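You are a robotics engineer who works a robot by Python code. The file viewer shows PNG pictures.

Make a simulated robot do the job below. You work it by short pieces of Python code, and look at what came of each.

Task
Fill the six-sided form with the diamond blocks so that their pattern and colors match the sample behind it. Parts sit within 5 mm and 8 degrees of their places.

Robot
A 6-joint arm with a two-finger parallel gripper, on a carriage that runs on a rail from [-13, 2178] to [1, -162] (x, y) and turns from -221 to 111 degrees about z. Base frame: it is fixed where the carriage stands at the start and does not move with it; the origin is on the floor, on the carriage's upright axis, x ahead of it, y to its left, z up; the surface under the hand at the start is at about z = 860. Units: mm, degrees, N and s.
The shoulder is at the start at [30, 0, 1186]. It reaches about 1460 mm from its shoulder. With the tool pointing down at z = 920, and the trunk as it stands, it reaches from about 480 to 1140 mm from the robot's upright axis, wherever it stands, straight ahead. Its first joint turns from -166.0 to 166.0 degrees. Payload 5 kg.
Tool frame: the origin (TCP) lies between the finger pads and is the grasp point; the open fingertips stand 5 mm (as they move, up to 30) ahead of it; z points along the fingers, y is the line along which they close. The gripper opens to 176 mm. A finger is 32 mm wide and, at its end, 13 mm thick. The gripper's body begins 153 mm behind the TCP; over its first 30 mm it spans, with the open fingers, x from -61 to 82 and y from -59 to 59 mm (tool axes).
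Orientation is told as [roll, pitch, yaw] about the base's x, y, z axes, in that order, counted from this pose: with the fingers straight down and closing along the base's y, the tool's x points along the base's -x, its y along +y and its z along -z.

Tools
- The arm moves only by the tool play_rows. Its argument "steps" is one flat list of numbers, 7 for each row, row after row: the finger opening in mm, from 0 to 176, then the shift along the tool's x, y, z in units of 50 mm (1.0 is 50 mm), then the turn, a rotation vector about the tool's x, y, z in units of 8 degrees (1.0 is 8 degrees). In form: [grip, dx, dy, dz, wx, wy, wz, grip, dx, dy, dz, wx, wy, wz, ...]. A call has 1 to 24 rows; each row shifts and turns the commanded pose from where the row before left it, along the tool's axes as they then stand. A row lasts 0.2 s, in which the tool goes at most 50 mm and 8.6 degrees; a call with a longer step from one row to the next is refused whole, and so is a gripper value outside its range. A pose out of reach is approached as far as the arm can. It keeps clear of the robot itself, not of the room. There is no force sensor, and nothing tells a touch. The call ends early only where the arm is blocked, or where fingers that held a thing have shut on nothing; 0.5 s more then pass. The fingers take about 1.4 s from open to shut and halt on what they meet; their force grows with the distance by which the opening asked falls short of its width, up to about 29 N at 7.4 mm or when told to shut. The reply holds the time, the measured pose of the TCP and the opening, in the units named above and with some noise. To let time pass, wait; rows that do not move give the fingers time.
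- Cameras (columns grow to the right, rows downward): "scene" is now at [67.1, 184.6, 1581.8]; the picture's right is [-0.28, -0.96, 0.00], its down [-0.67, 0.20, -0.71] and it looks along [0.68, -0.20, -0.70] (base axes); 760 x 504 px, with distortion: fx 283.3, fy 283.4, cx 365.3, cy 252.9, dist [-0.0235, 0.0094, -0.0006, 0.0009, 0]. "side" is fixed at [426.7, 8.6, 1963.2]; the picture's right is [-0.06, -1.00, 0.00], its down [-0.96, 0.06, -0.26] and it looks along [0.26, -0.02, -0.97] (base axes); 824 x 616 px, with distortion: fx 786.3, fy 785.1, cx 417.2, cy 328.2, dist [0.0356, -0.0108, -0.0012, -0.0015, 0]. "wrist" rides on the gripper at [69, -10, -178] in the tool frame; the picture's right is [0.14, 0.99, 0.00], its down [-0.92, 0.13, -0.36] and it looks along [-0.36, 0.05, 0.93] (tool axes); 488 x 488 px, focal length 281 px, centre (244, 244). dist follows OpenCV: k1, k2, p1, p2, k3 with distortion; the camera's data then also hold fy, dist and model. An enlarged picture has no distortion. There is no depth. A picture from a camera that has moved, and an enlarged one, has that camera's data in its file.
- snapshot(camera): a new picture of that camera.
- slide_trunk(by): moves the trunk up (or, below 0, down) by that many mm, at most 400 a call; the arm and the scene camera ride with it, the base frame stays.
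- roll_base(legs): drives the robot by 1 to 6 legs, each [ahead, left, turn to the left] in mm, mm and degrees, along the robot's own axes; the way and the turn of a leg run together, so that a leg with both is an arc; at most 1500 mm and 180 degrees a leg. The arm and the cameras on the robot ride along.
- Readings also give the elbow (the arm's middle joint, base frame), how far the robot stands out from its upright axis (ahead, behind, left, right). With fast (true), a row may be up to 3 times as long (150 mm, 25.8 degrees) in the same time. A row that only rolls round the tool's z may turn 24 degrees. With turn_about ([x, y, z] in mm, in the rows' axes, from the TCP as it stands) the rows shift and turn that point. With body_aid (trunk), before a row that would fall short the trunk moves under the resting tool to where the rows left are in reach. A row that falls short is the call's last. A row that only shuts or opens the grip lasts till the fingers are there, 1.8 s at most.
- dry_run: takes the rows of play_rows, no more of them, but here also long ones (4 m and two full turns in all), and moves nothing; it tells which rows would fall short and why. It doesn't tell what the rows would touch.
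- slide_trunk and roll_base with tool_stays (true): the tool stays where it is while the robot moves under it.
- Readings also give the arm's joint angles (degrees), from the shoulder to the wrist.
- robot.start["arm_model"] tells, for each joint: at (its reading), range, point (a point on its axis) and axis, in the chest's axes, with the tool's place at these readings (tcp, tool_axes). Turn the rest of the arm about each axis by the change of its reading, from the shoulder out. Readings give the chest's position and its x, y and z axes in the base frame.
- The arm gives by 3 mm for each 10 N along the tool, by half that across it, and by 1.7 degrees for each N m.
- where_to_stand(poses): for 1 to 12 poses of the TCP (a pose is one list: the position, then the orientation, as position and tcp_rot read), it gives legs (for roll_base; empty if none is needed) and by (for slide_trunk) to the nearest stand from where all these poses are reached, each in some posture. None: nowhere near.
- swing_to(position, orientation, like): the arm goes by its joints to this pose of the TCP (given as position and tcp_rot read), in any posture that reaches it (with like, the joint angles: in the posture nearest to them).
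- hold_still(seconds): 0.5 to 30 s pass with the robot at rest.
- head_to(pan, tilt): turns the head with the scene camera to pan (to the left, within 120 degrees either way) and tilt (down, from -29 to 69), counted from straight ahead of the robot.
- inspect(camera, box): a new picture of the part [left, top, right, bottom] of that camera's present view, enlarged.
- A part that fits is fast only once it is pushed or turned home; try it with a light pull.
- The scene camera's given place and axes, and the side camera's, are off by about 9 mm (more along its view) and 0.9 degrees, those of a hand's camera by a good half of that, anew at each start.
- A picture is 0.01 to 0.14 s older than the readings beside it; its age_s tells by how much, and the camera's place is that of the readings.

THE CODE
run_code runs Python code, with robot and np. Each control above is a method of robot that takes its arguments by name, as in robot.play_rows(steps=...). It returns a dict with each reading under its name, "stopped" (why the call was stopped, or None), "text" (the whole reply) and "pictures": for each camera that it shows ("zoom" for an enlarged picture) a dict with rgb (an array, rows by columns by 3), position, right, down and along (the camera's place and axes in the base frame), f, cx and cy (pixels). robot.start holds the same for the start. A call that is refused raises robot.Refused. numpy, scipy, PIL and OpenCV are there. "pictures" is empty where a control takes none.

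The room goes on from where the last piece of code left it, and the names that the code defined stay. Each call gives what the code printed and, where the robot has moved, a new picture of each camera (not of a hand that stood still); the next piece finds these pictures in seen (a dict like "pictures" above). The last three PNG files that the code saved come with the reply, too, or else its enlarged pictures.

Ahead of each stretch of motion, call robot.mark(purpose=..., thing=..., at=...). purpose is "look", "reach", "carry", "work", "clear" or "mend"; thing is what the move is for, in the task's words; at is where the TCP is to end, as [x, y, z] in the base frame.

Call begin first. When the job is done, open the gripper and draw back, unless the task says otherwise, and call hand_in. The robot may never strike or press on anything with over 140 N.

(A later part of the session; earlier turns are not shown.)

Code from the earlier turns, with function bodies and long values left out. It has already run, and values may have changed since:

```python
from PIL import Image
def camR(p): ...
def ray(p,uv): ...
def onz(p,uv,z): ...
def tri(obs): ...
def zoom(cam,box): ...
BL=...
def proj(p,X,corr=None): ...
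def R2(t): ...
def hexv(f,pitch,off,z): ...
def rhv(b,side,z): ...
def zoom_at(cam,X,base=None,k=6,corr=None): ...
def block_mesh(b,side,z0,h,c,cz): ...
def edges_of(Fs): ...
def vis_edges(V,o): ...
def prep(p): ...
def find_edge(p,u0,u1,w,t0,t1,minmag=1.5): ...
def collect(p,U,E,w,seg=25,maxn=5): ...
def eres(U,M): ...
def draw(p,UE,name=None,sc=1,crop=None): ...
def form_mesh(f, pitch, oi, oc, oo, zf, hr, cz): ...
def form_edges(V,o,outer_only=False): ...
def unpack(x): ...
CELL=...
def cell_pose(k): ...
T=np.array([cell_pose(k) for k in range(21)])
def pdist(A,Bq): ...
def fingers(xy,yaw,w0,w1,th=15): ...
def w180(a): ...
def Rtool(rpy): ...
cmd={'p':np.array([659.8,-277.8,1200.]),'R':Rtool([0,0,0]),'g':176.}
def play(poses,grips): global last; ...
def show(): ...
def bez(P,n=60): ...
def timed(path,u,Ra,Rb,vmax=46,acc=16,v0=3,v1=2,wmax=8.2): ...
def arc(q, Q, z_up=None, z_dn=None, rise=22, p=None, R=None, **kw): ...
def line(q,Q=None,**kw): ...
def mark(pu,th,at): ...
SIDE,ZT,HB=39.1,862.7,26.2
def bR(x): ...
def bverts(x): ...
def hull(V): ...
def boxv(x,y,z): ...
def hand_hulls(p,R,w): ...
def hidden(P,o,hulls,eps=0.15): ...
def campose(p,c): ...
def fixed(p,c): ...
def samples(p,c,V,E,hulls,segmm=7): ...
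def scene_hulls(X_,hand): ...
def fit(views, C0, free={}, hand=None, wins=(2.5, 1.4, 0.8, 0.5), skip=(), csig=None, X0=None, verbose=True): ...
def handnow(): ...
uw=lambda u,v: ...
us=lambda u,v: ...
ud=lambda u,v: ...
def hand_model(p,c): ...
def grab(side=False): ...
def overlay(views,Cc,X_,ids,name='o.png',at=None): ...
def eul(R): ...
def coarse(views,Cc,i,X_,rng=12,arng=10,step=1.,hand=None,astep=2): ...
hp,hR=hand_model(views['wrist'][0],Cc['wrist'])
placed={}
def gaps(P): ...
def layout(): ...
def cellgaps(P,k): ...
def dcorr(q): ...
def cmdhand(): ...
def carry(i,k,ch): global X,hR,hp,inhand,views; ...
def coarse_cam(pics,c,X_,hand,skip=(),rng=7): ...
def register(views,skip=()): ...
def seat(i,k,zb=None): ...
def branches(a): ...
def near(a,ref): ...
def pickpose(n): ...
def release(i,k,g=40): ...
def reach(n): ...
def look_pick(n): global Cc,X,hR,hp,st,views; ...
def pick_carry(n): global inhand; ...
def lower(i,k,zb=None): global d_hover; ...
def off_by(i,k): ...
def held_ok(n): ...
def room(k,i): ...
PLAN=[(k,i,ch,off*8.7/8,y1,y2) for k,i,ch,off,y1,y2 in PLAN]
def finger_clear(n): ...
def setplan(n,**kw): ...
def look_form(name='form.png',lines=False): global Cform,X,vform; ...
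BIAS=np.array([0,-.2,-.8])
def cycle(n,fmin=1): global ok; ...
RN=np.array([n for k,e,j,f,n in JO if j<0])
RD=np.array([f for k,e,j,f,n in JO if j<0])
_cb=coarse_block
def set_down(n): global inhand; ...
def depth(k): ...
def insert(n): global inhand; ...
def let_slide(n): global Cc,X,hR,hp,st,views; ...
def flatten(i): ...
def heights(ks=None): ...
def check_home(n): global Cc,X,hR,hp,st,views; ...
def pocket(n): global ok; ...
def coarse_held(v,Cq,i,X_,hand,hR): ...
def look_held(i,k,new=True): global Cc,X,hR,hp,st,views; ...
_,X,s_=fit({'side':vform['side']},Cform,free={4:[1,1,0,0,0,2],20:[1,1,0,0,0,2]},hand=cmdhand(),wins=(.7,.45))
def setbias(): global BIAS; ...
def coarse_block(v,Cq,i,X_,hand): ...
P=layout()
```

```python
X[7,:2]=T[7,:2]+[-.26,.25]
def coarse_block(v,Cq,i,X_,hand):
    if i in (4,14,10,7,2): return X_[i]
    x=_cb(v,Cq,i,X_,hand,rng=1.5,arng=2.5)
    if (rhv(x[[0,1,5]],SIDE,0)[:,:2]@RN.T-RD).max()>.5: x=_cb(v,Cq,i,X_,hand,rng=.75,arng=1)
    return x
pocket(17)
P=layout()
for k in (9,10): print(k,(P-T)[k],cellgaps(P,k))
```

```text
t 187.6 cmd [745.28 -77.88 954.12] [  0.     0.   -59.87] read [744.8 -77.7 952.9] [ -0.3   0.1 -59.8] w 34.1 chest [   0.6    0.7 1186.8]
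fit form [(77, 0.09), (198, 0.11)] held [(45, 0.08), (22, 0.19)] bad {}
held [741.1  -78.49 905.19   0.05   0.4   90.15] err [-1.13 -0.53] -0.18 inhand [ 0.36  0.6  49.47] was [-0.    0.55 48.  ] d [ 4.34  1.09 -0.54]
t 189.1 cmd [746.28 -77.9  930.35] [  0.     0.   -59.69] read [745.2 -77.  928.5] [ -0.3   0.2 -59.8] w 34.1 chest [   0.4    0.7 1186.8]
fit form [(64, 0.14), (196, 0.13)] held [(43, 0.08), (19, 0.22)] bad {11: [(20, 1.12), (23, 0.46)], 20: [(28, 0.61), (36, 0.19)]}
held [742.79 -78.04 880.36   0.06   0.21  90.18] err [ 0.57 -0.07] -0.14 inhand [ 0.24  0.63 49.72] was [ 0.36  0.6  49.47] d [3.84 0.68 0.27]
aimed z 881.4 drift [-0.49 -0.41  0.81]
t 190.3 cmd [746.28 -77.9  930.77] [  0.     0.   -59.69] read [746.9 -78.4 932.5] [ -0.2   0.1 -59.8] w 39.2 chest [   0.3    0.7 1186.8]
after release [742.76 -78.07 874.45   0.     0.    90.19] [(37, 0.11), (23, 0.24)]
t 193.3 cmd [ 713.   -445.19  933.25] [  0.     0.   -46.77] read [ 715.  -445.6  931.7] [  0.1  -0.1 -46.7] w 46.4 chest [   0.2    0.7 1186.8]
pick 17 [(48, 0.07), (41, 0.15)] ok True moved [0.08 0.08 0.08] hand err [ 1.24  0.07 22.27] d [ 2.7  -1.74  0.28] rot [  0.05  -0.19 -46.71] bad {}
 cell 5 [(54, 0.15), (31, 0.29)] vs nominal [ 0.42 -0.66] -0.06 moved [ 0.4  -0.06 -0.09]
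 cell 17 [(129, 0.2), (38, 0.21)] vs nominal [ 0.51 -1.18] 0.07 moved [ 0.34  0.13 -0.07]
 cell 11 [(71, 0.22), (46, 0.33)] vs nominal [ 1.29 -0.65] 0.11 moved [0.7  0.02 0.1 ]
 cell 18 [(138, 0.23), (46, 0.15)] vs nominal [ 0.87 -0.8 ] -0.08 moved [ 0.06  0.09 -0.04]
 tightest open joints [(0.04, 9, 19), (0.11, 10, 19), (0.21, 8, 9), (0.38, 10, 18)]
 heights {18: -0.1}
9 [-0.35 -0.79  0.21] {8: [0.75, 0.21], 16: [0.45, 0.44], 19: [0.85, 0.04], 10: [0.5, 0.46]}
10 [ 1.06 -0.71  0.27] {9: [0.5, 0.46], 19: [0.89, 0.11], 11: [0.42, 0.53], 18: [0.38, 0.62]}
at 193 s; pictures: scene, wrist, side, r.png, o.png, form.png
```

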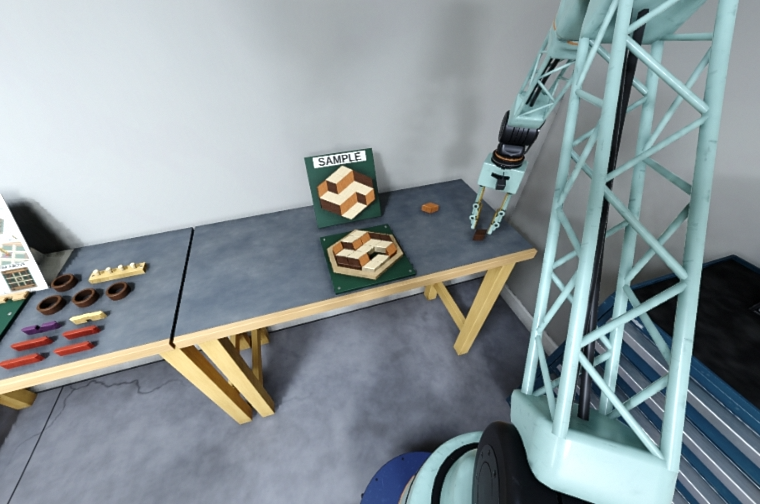

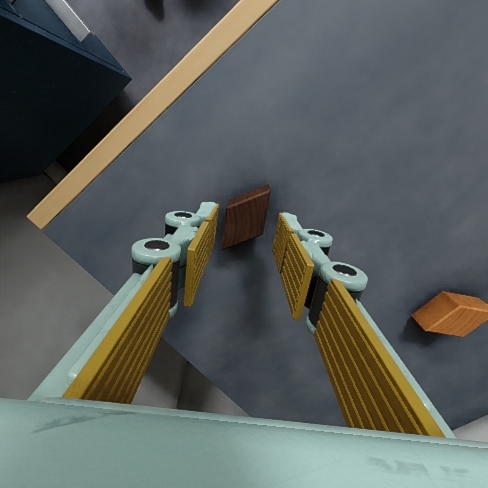

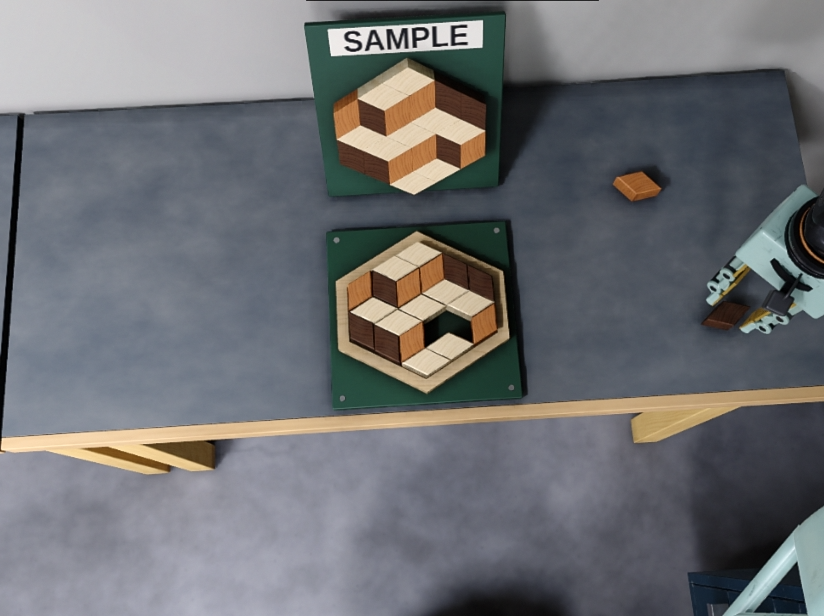

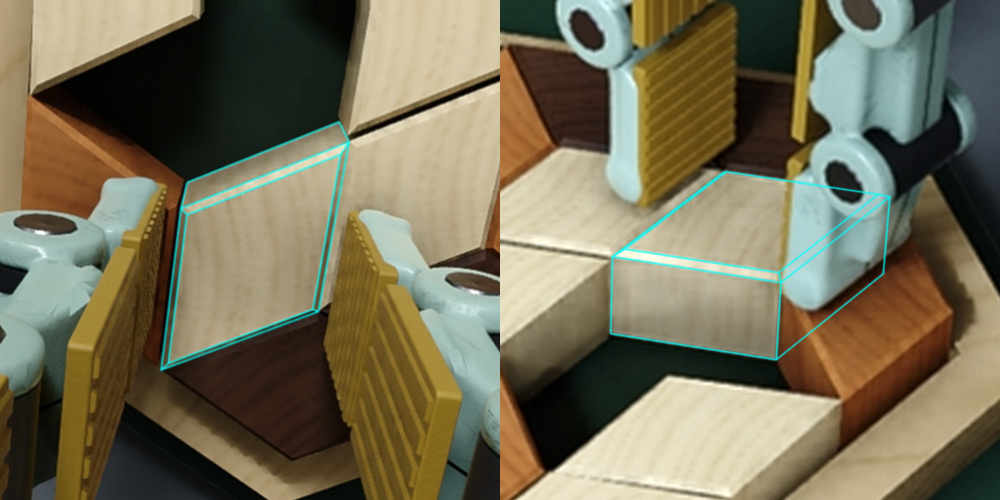

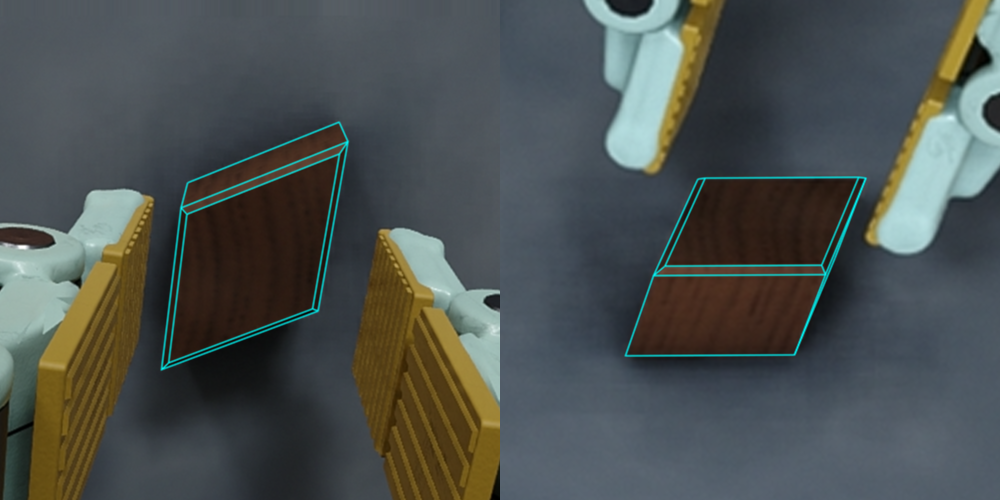

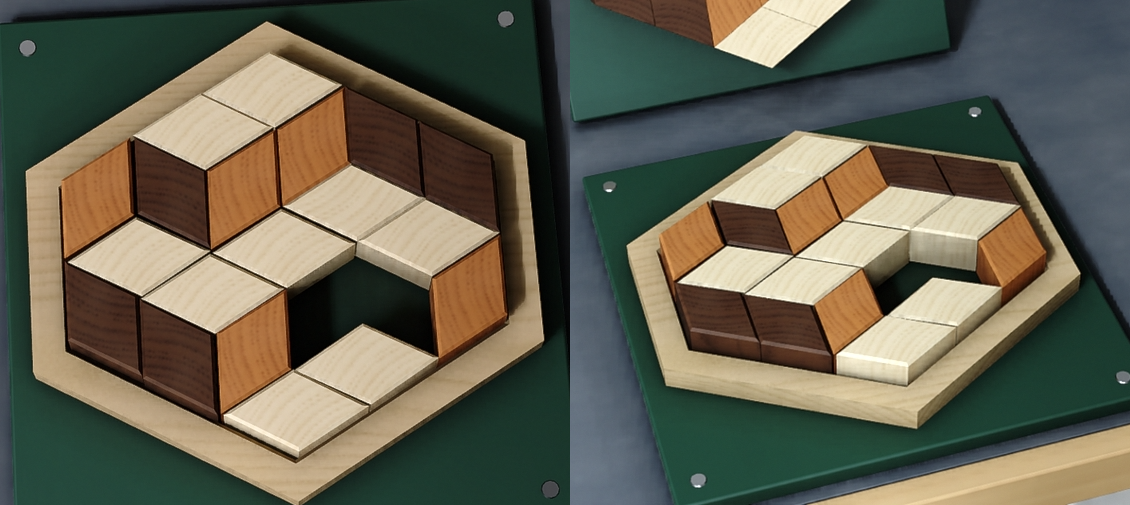

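```python
X[18,:2]=T[11,:2]+[.58,-.69]
pocket(18)
P=layout(); print((P-T)[9],cellgaps(P,9))
```

```text
t 198.3 cmd [716.22 -59.85 954.13] [   0.      0.   -119.56] read [716.4 -60.7 955.3] [   0.     0.  -119.7] w 33.8 chest [   0.3    0.6 1186.8]
fit form [(58, 0.11), (204, 0.11)] held [(43, 0.09), (7, 0.46)] bad {}
held [712.57 -61.47 905.28   0.27  -0.06  30.41] err [-0.55 -0.65] -0.09 inhand [-0.07  0.69 48.79] was [ 0.    0.55 48.  ] d [4.18 1.24 0.06]
t 200.2 cmd [716.7  -59.77 930.81] [   0.      0.   -119.47] read [717.8 -59.7 929.8] [   0.     0.  -119.7] w 33.8 chest [   0.4    0.7 1186.8]
fit form [(51, 0.16), (204, 0.13)] held [(42, 0.08), (3, 0.52)] bad {}
held [713.4  -60.96 881.92   0.23  -0.17  30.46] err [ 0.28 -0.14] -0.04 inhand [-0.09  0.73 48.77] was [-0.07  0.69 48.79] d [3.93 0.8  0.12]
aimed z 882.1 drift [-0.26 -0.44  0.06]
t 200.9 cmd [716.7  -59.77 930.81] [   0.      0.   -119.47] read [717.7 -59.7 930. ] [   0.1    0.  -119.7] w 39.4 chest [   0.3    0.7 1186.8]
after release [713.25 -60.98 874.2    0.     0.    29.69] [(45, 0.11), (3, 0.67)]
t 203.8 cmd [ 921.31 -342.33  933.27] [  0.     0.   -79.75] read [ 921.4 -342.   933.7] [ -0.3   0.3 -79.8] w 46.6 chest [   0.2    0.7 1186.9]
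pick 12 [(48, 0.07), (29, 0.13)] ok True moved [ 0.   -0.02 -0.13] hand err [-2.63  2.3  22.74] d [ 6.26 -1.53 -0.17] rot [ -0.14   0.15 -79.76] bad {}
 cell 11 [(64, 0.09), (41, 0.21)] vs nominal [ 0.23 -0.65] -0.07 moved [-0.35  0.04 -0.17]
 cell 10 [(127, 0.11), (39, 0.21)] vs nominal [ 1.18 -0.81] -0.56 moved [ 0.    0.08 -0.02]
 tightest open joints [(0.16, 9, 19), (0.37, 8, 9), (0.37, 9, 10), (0.4, 9, 16)]
 heights {10: -0.2}
[-0.27 -0.92 -0.02] {8: [0.74, 0.37], 16: [0.58, 0.4], 19: [0.82, 0.16], 10: [0.37, 0.74]}
at 204 s; pictures: scene, wrist, side, r.png, o.png, form.png
```

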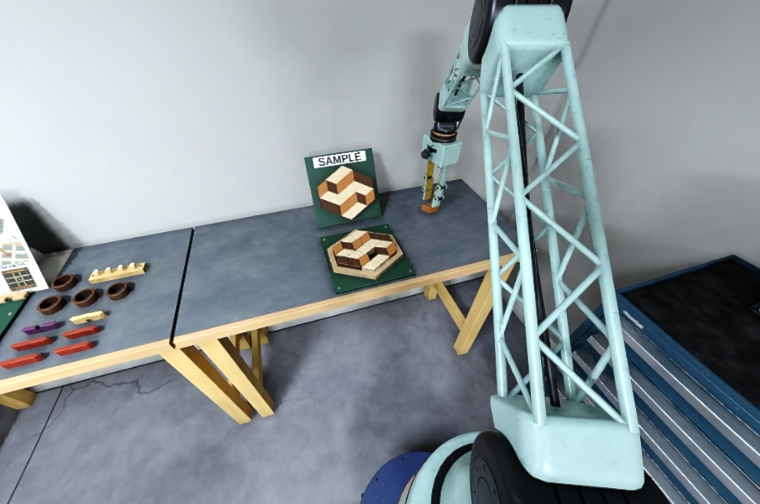

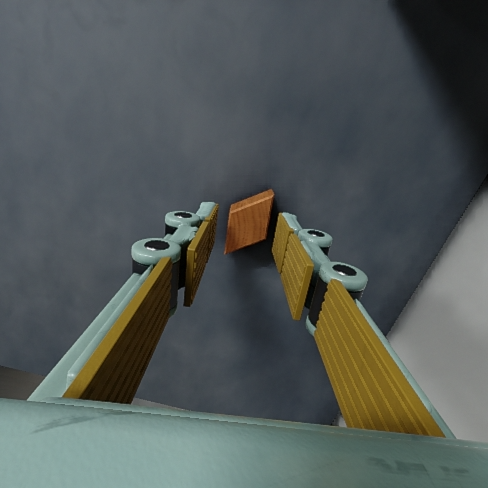

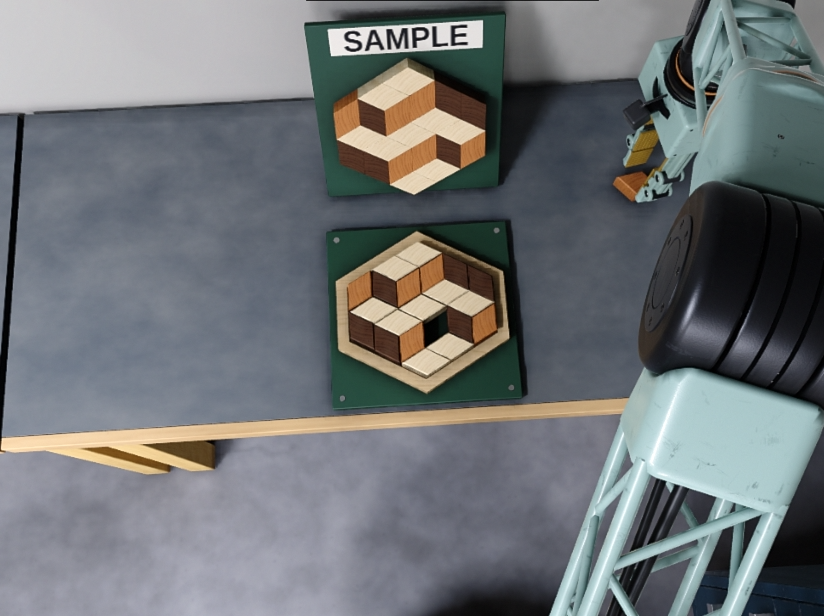

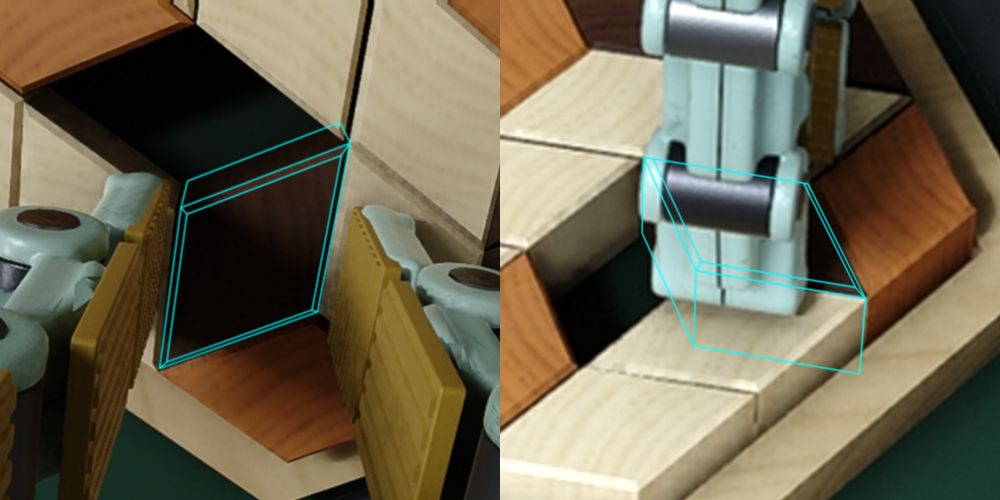

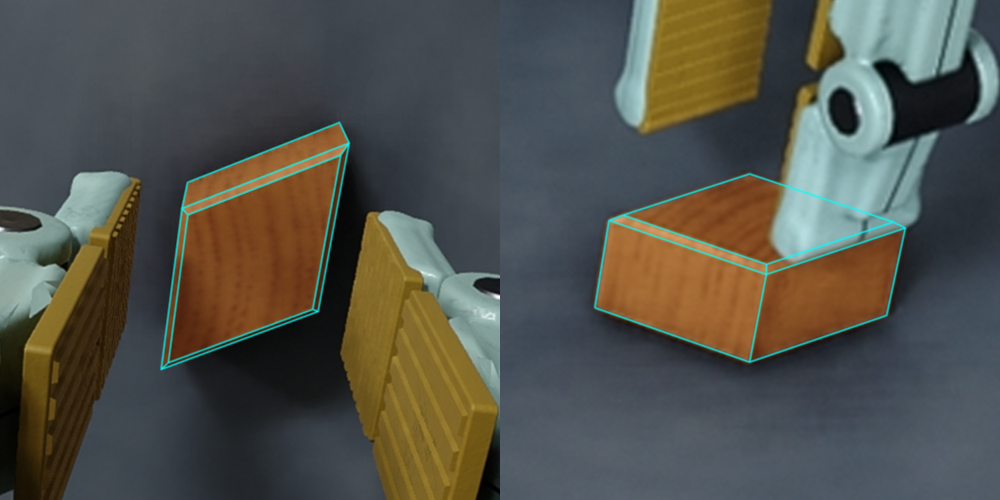

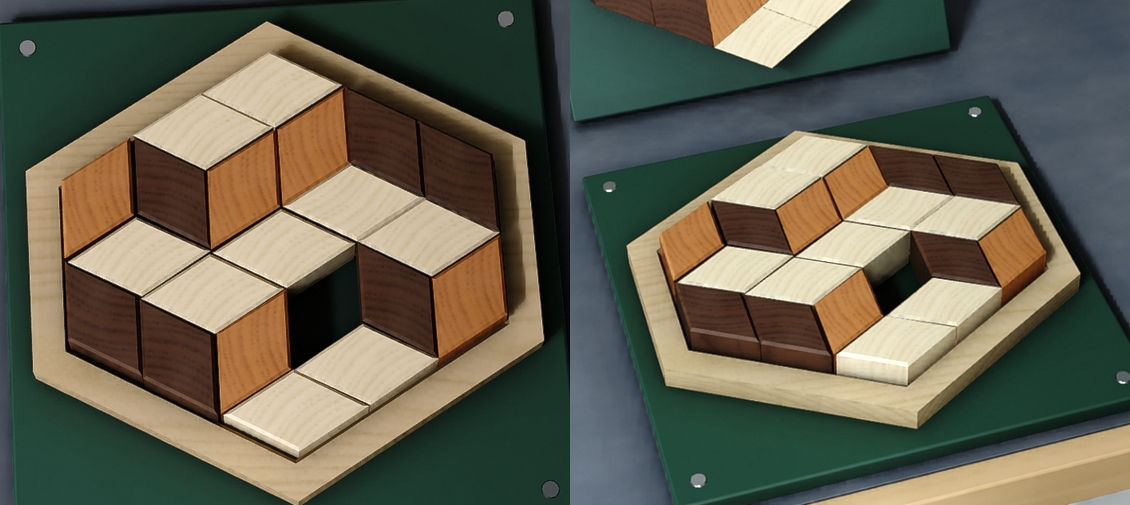

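```python
pocket(19); print(len(placed))
```

```text
t 208.9 cmd [715.23 -26.21 954.19] [0.   0.   0.21] read [713.5 -25.1 954.2] [0.4 0.  0.2] w 33.8 chest [   0.1    0.7 1186.8]
fit form [(108, 0.12), (198, 0.12)] held [(45, 0.09), (40, 0.14)] bad {}
held [710.94 -25.36 904.79   0.01   0.38 -29.99] err [-0.73  1.22] -0.2 inhand [ 0.29  0.53 48.87] was [ 0.    0.55 48.  ] d [3.87 0.   0.54]
t 210.3 cmd [716.04 -27.5  931.16] [0.   0.   0.41] read [714.  -28.2 932. ] [0.4 0.1 0.2] w 33.8 chest [   0.3    0.7 1186.8]
fit form [(111, 0.13), (198, 0.12)] held [(37, 0.14), (27, 0.22)] bad {}
held [712.89 -27.13 882.33   0.93   0.24 -29.93] err [ 1.22 -0.55] -0.13 inhand [ 0.28  0.93 48.71] was [ 0.29  0.53 48.87] d [2.76 0.89 0.13]
aimed z 882.0 drift [-1.11  0.89 -0.41]
t 211.1 cmd [716.04 -27.5  931.16] [0.   0.   0.41] read [713.9 -28.4 932.1] [0.  0.  0.3] w 39.1 chest [   0.3    0.7 1186.8]
after release [712.35 -26.72 874.62   0.     0.   -31.15] [(40, 0.07), (28, 0.14)]
21
at 211 s; pictures: scene, wrist, side, o.png, r.png
```

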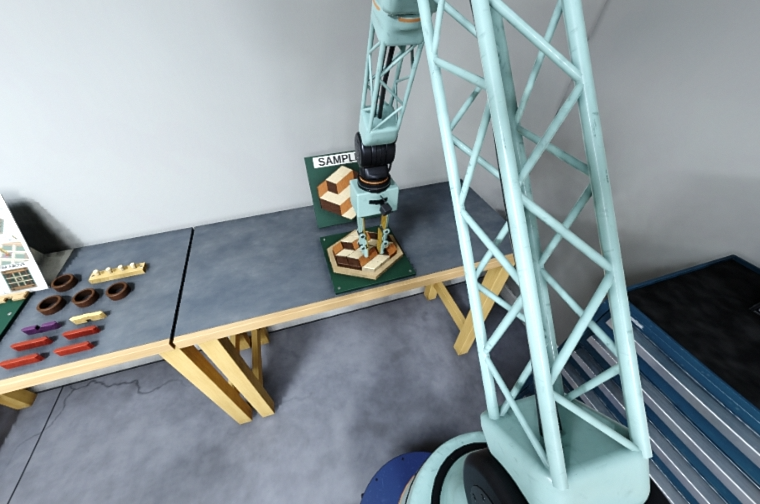

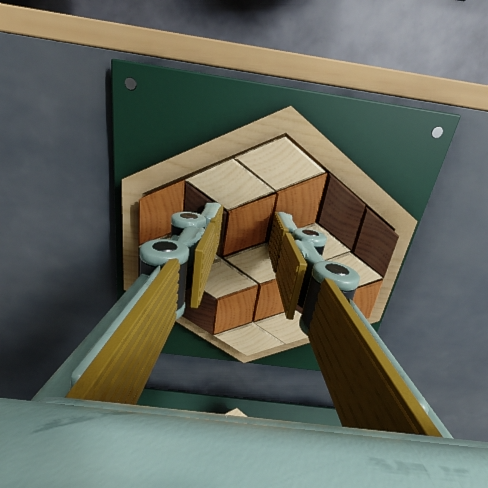

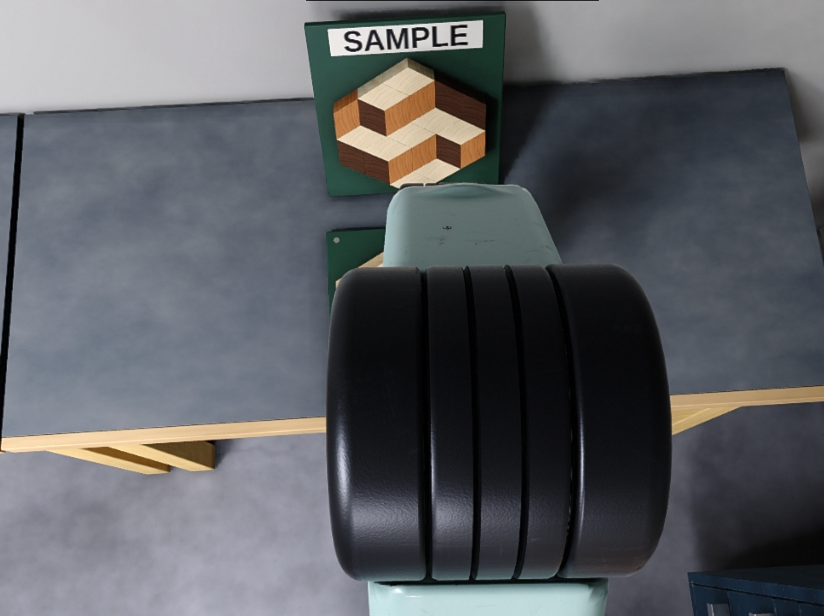

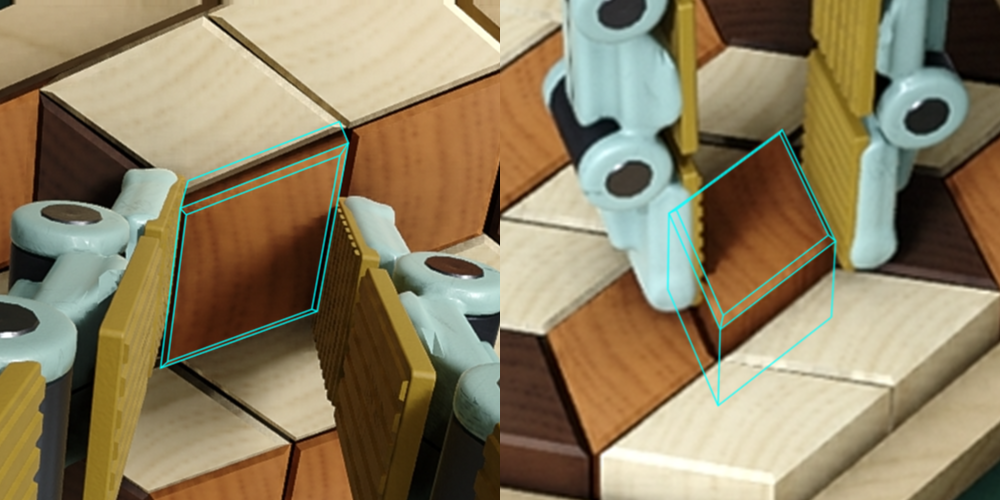

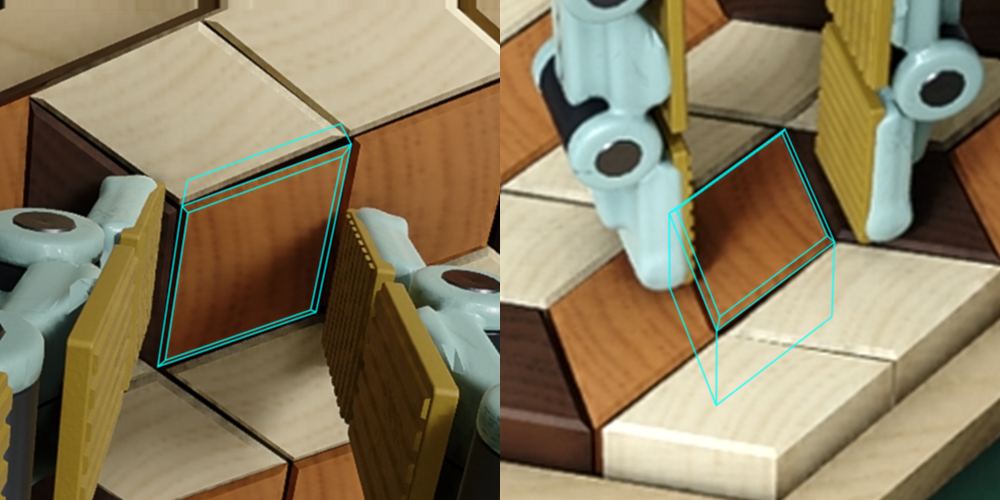

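```python
q=np.array([680,-230,1100.]); mark('clear','six-sided form',q); p0=cmd['p']
path=np.vstack([bez([p0,p0+[0,0,25]],20),bez([p0+[0,0,25],p0+[0,0,120],q],100)])
ps=timed(path,np.linspace(0,1,len(path)),cmd['R'],Rtool([0,0,0])); play(ps,[39,39]+[176]*(len(ps)-2)); show()
look_form(); heights()
E=np.array([[*(X[placed[k],:2]-T[k,:2]),w180(X[placed[k],5]-T[k,2])] for k in range(21)])
print('max off mm',np.linalg.norm(E[:,:2],axis=1).max().round(2),'max deg',abs(E[:,2]).max().round(2),'colours',all(BL[placed[k]][0]==CELL[k][0] for k in range(21)))
Image.fromarray(np.hstack([zoom('side',[300,45,520,210])['rgb'][:,80:744],zoom('side',[310,225,530,390])['rgb'][:,80:744]])).save('cmp.png')
```

```text
t 213.6 cmd [ 680. -230. 1100.] [ 0.  0. -0.] read [ 680.4 -230.1 1100. ] [ 0.1 -0.2  0. ] w 175.6 chest [   0.4    0.8 1186.8]
 cell 16 [(160, 0.15), (35, 0.15)] vs nominal [ 0.42 -0.3 ] -0.5 moved [ 0.83  0.6  -0.74]
 cell 10 [(80, 0.19), (28, 0.33)] vs nominal [1.95 0.24] -0.07 moved [0.77 1.06 0.49]
 cell 9 [(121, 0.14), (33, 0.18)] vs nominal [ 0.52 -1.09] -1.36 moved [ 0.1  -0.04  0.02]
 tightest open joints []
 heights {12: 0.1, 13: 0.0, 4: -0.0, 0: 0.2, 5: 0.1, 17: 0.1, 16: 0.1, 6: 0.2, 11: -0.0, 7: 0.2, 15: -0.1, 19: 0.4, 20: -0.1, 3: -0.1, 2: -0.3, 1: -0.2, 14: 0.4, 8: 0.7, 18: -0.1, 10: -0.2, 9: -0.0}
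max off mm 1.97 max deg 1.36 colours True
at 214 s; pictures: scene, wrist, side, form.png, cmp.png
```

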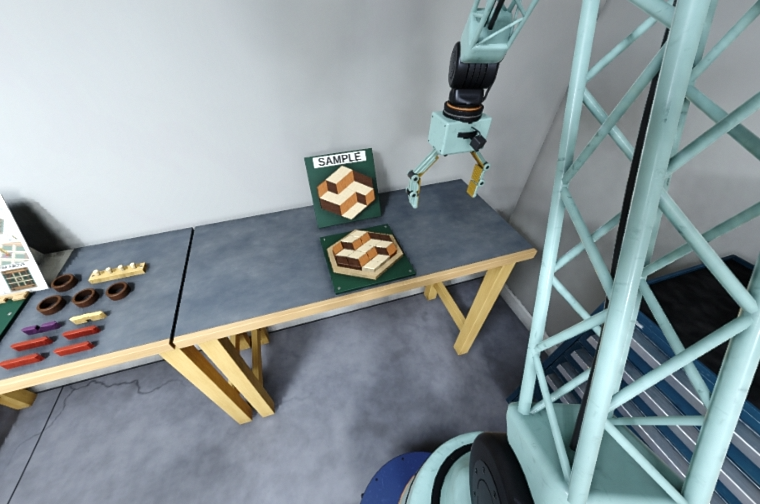

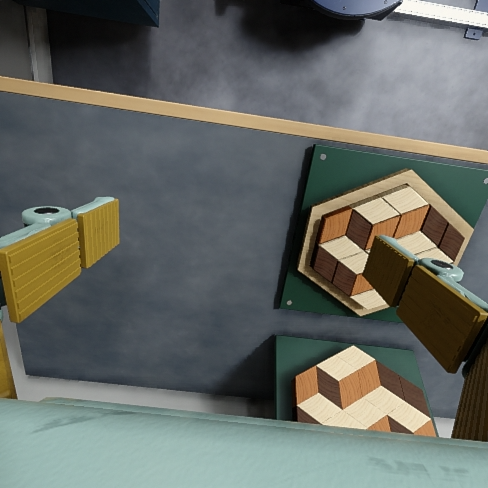

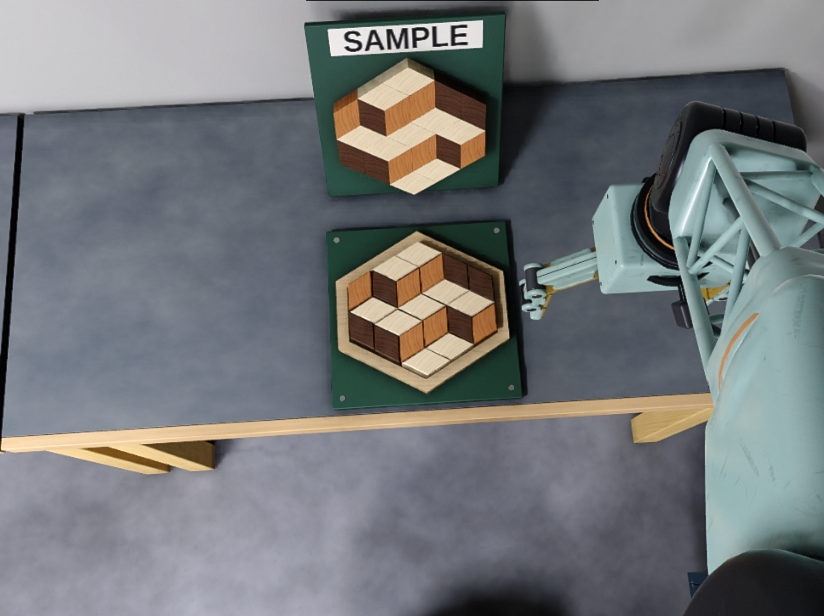

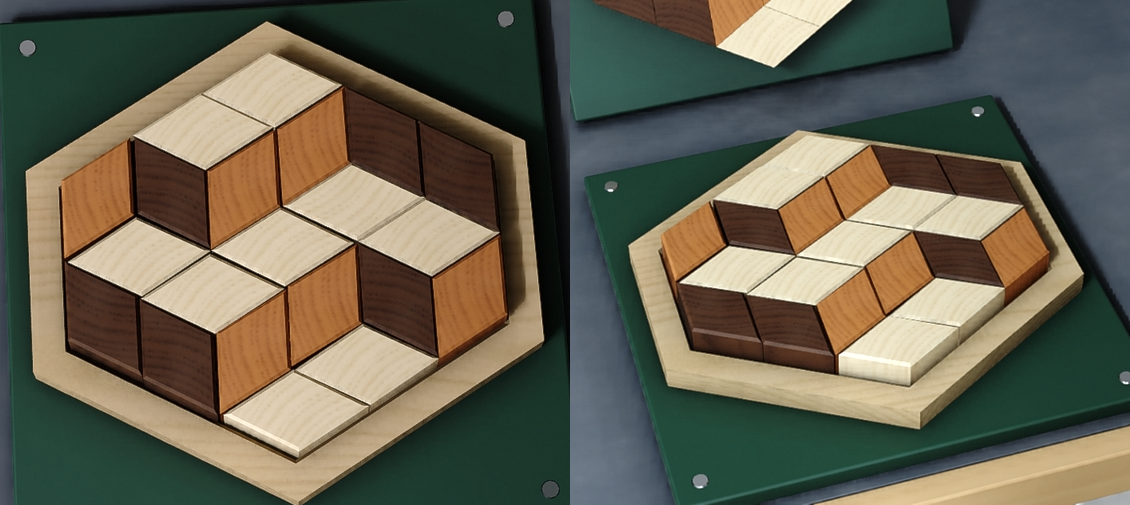

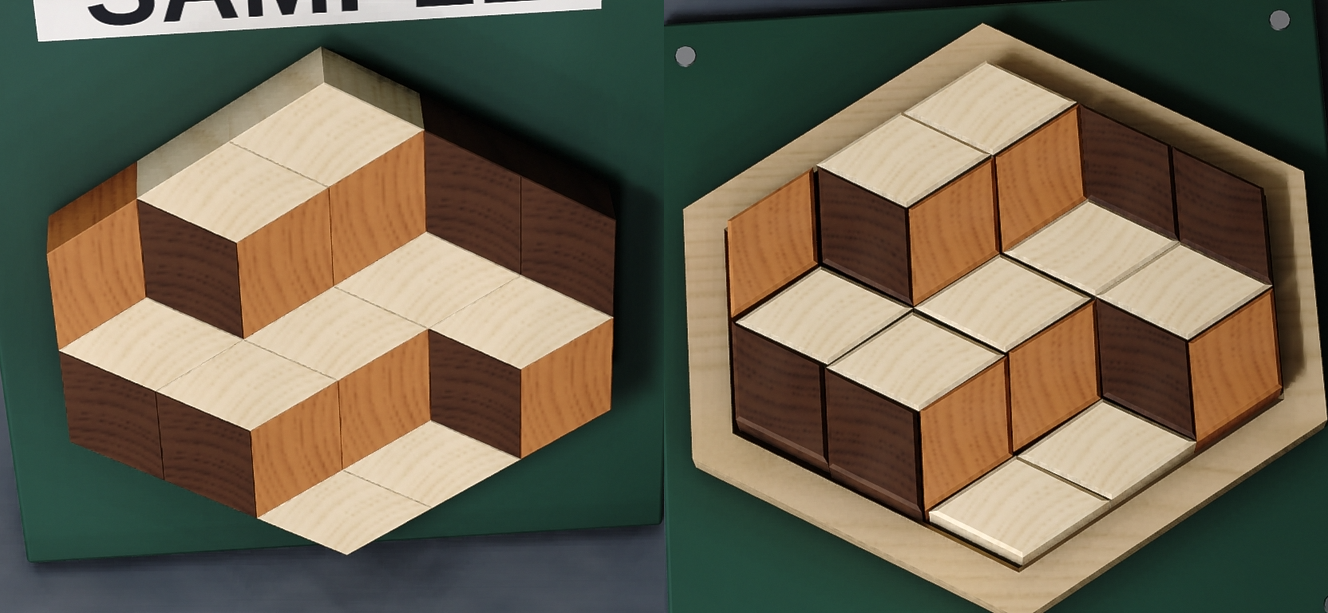

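Request:
hand_in()

```text
Handed in.
```

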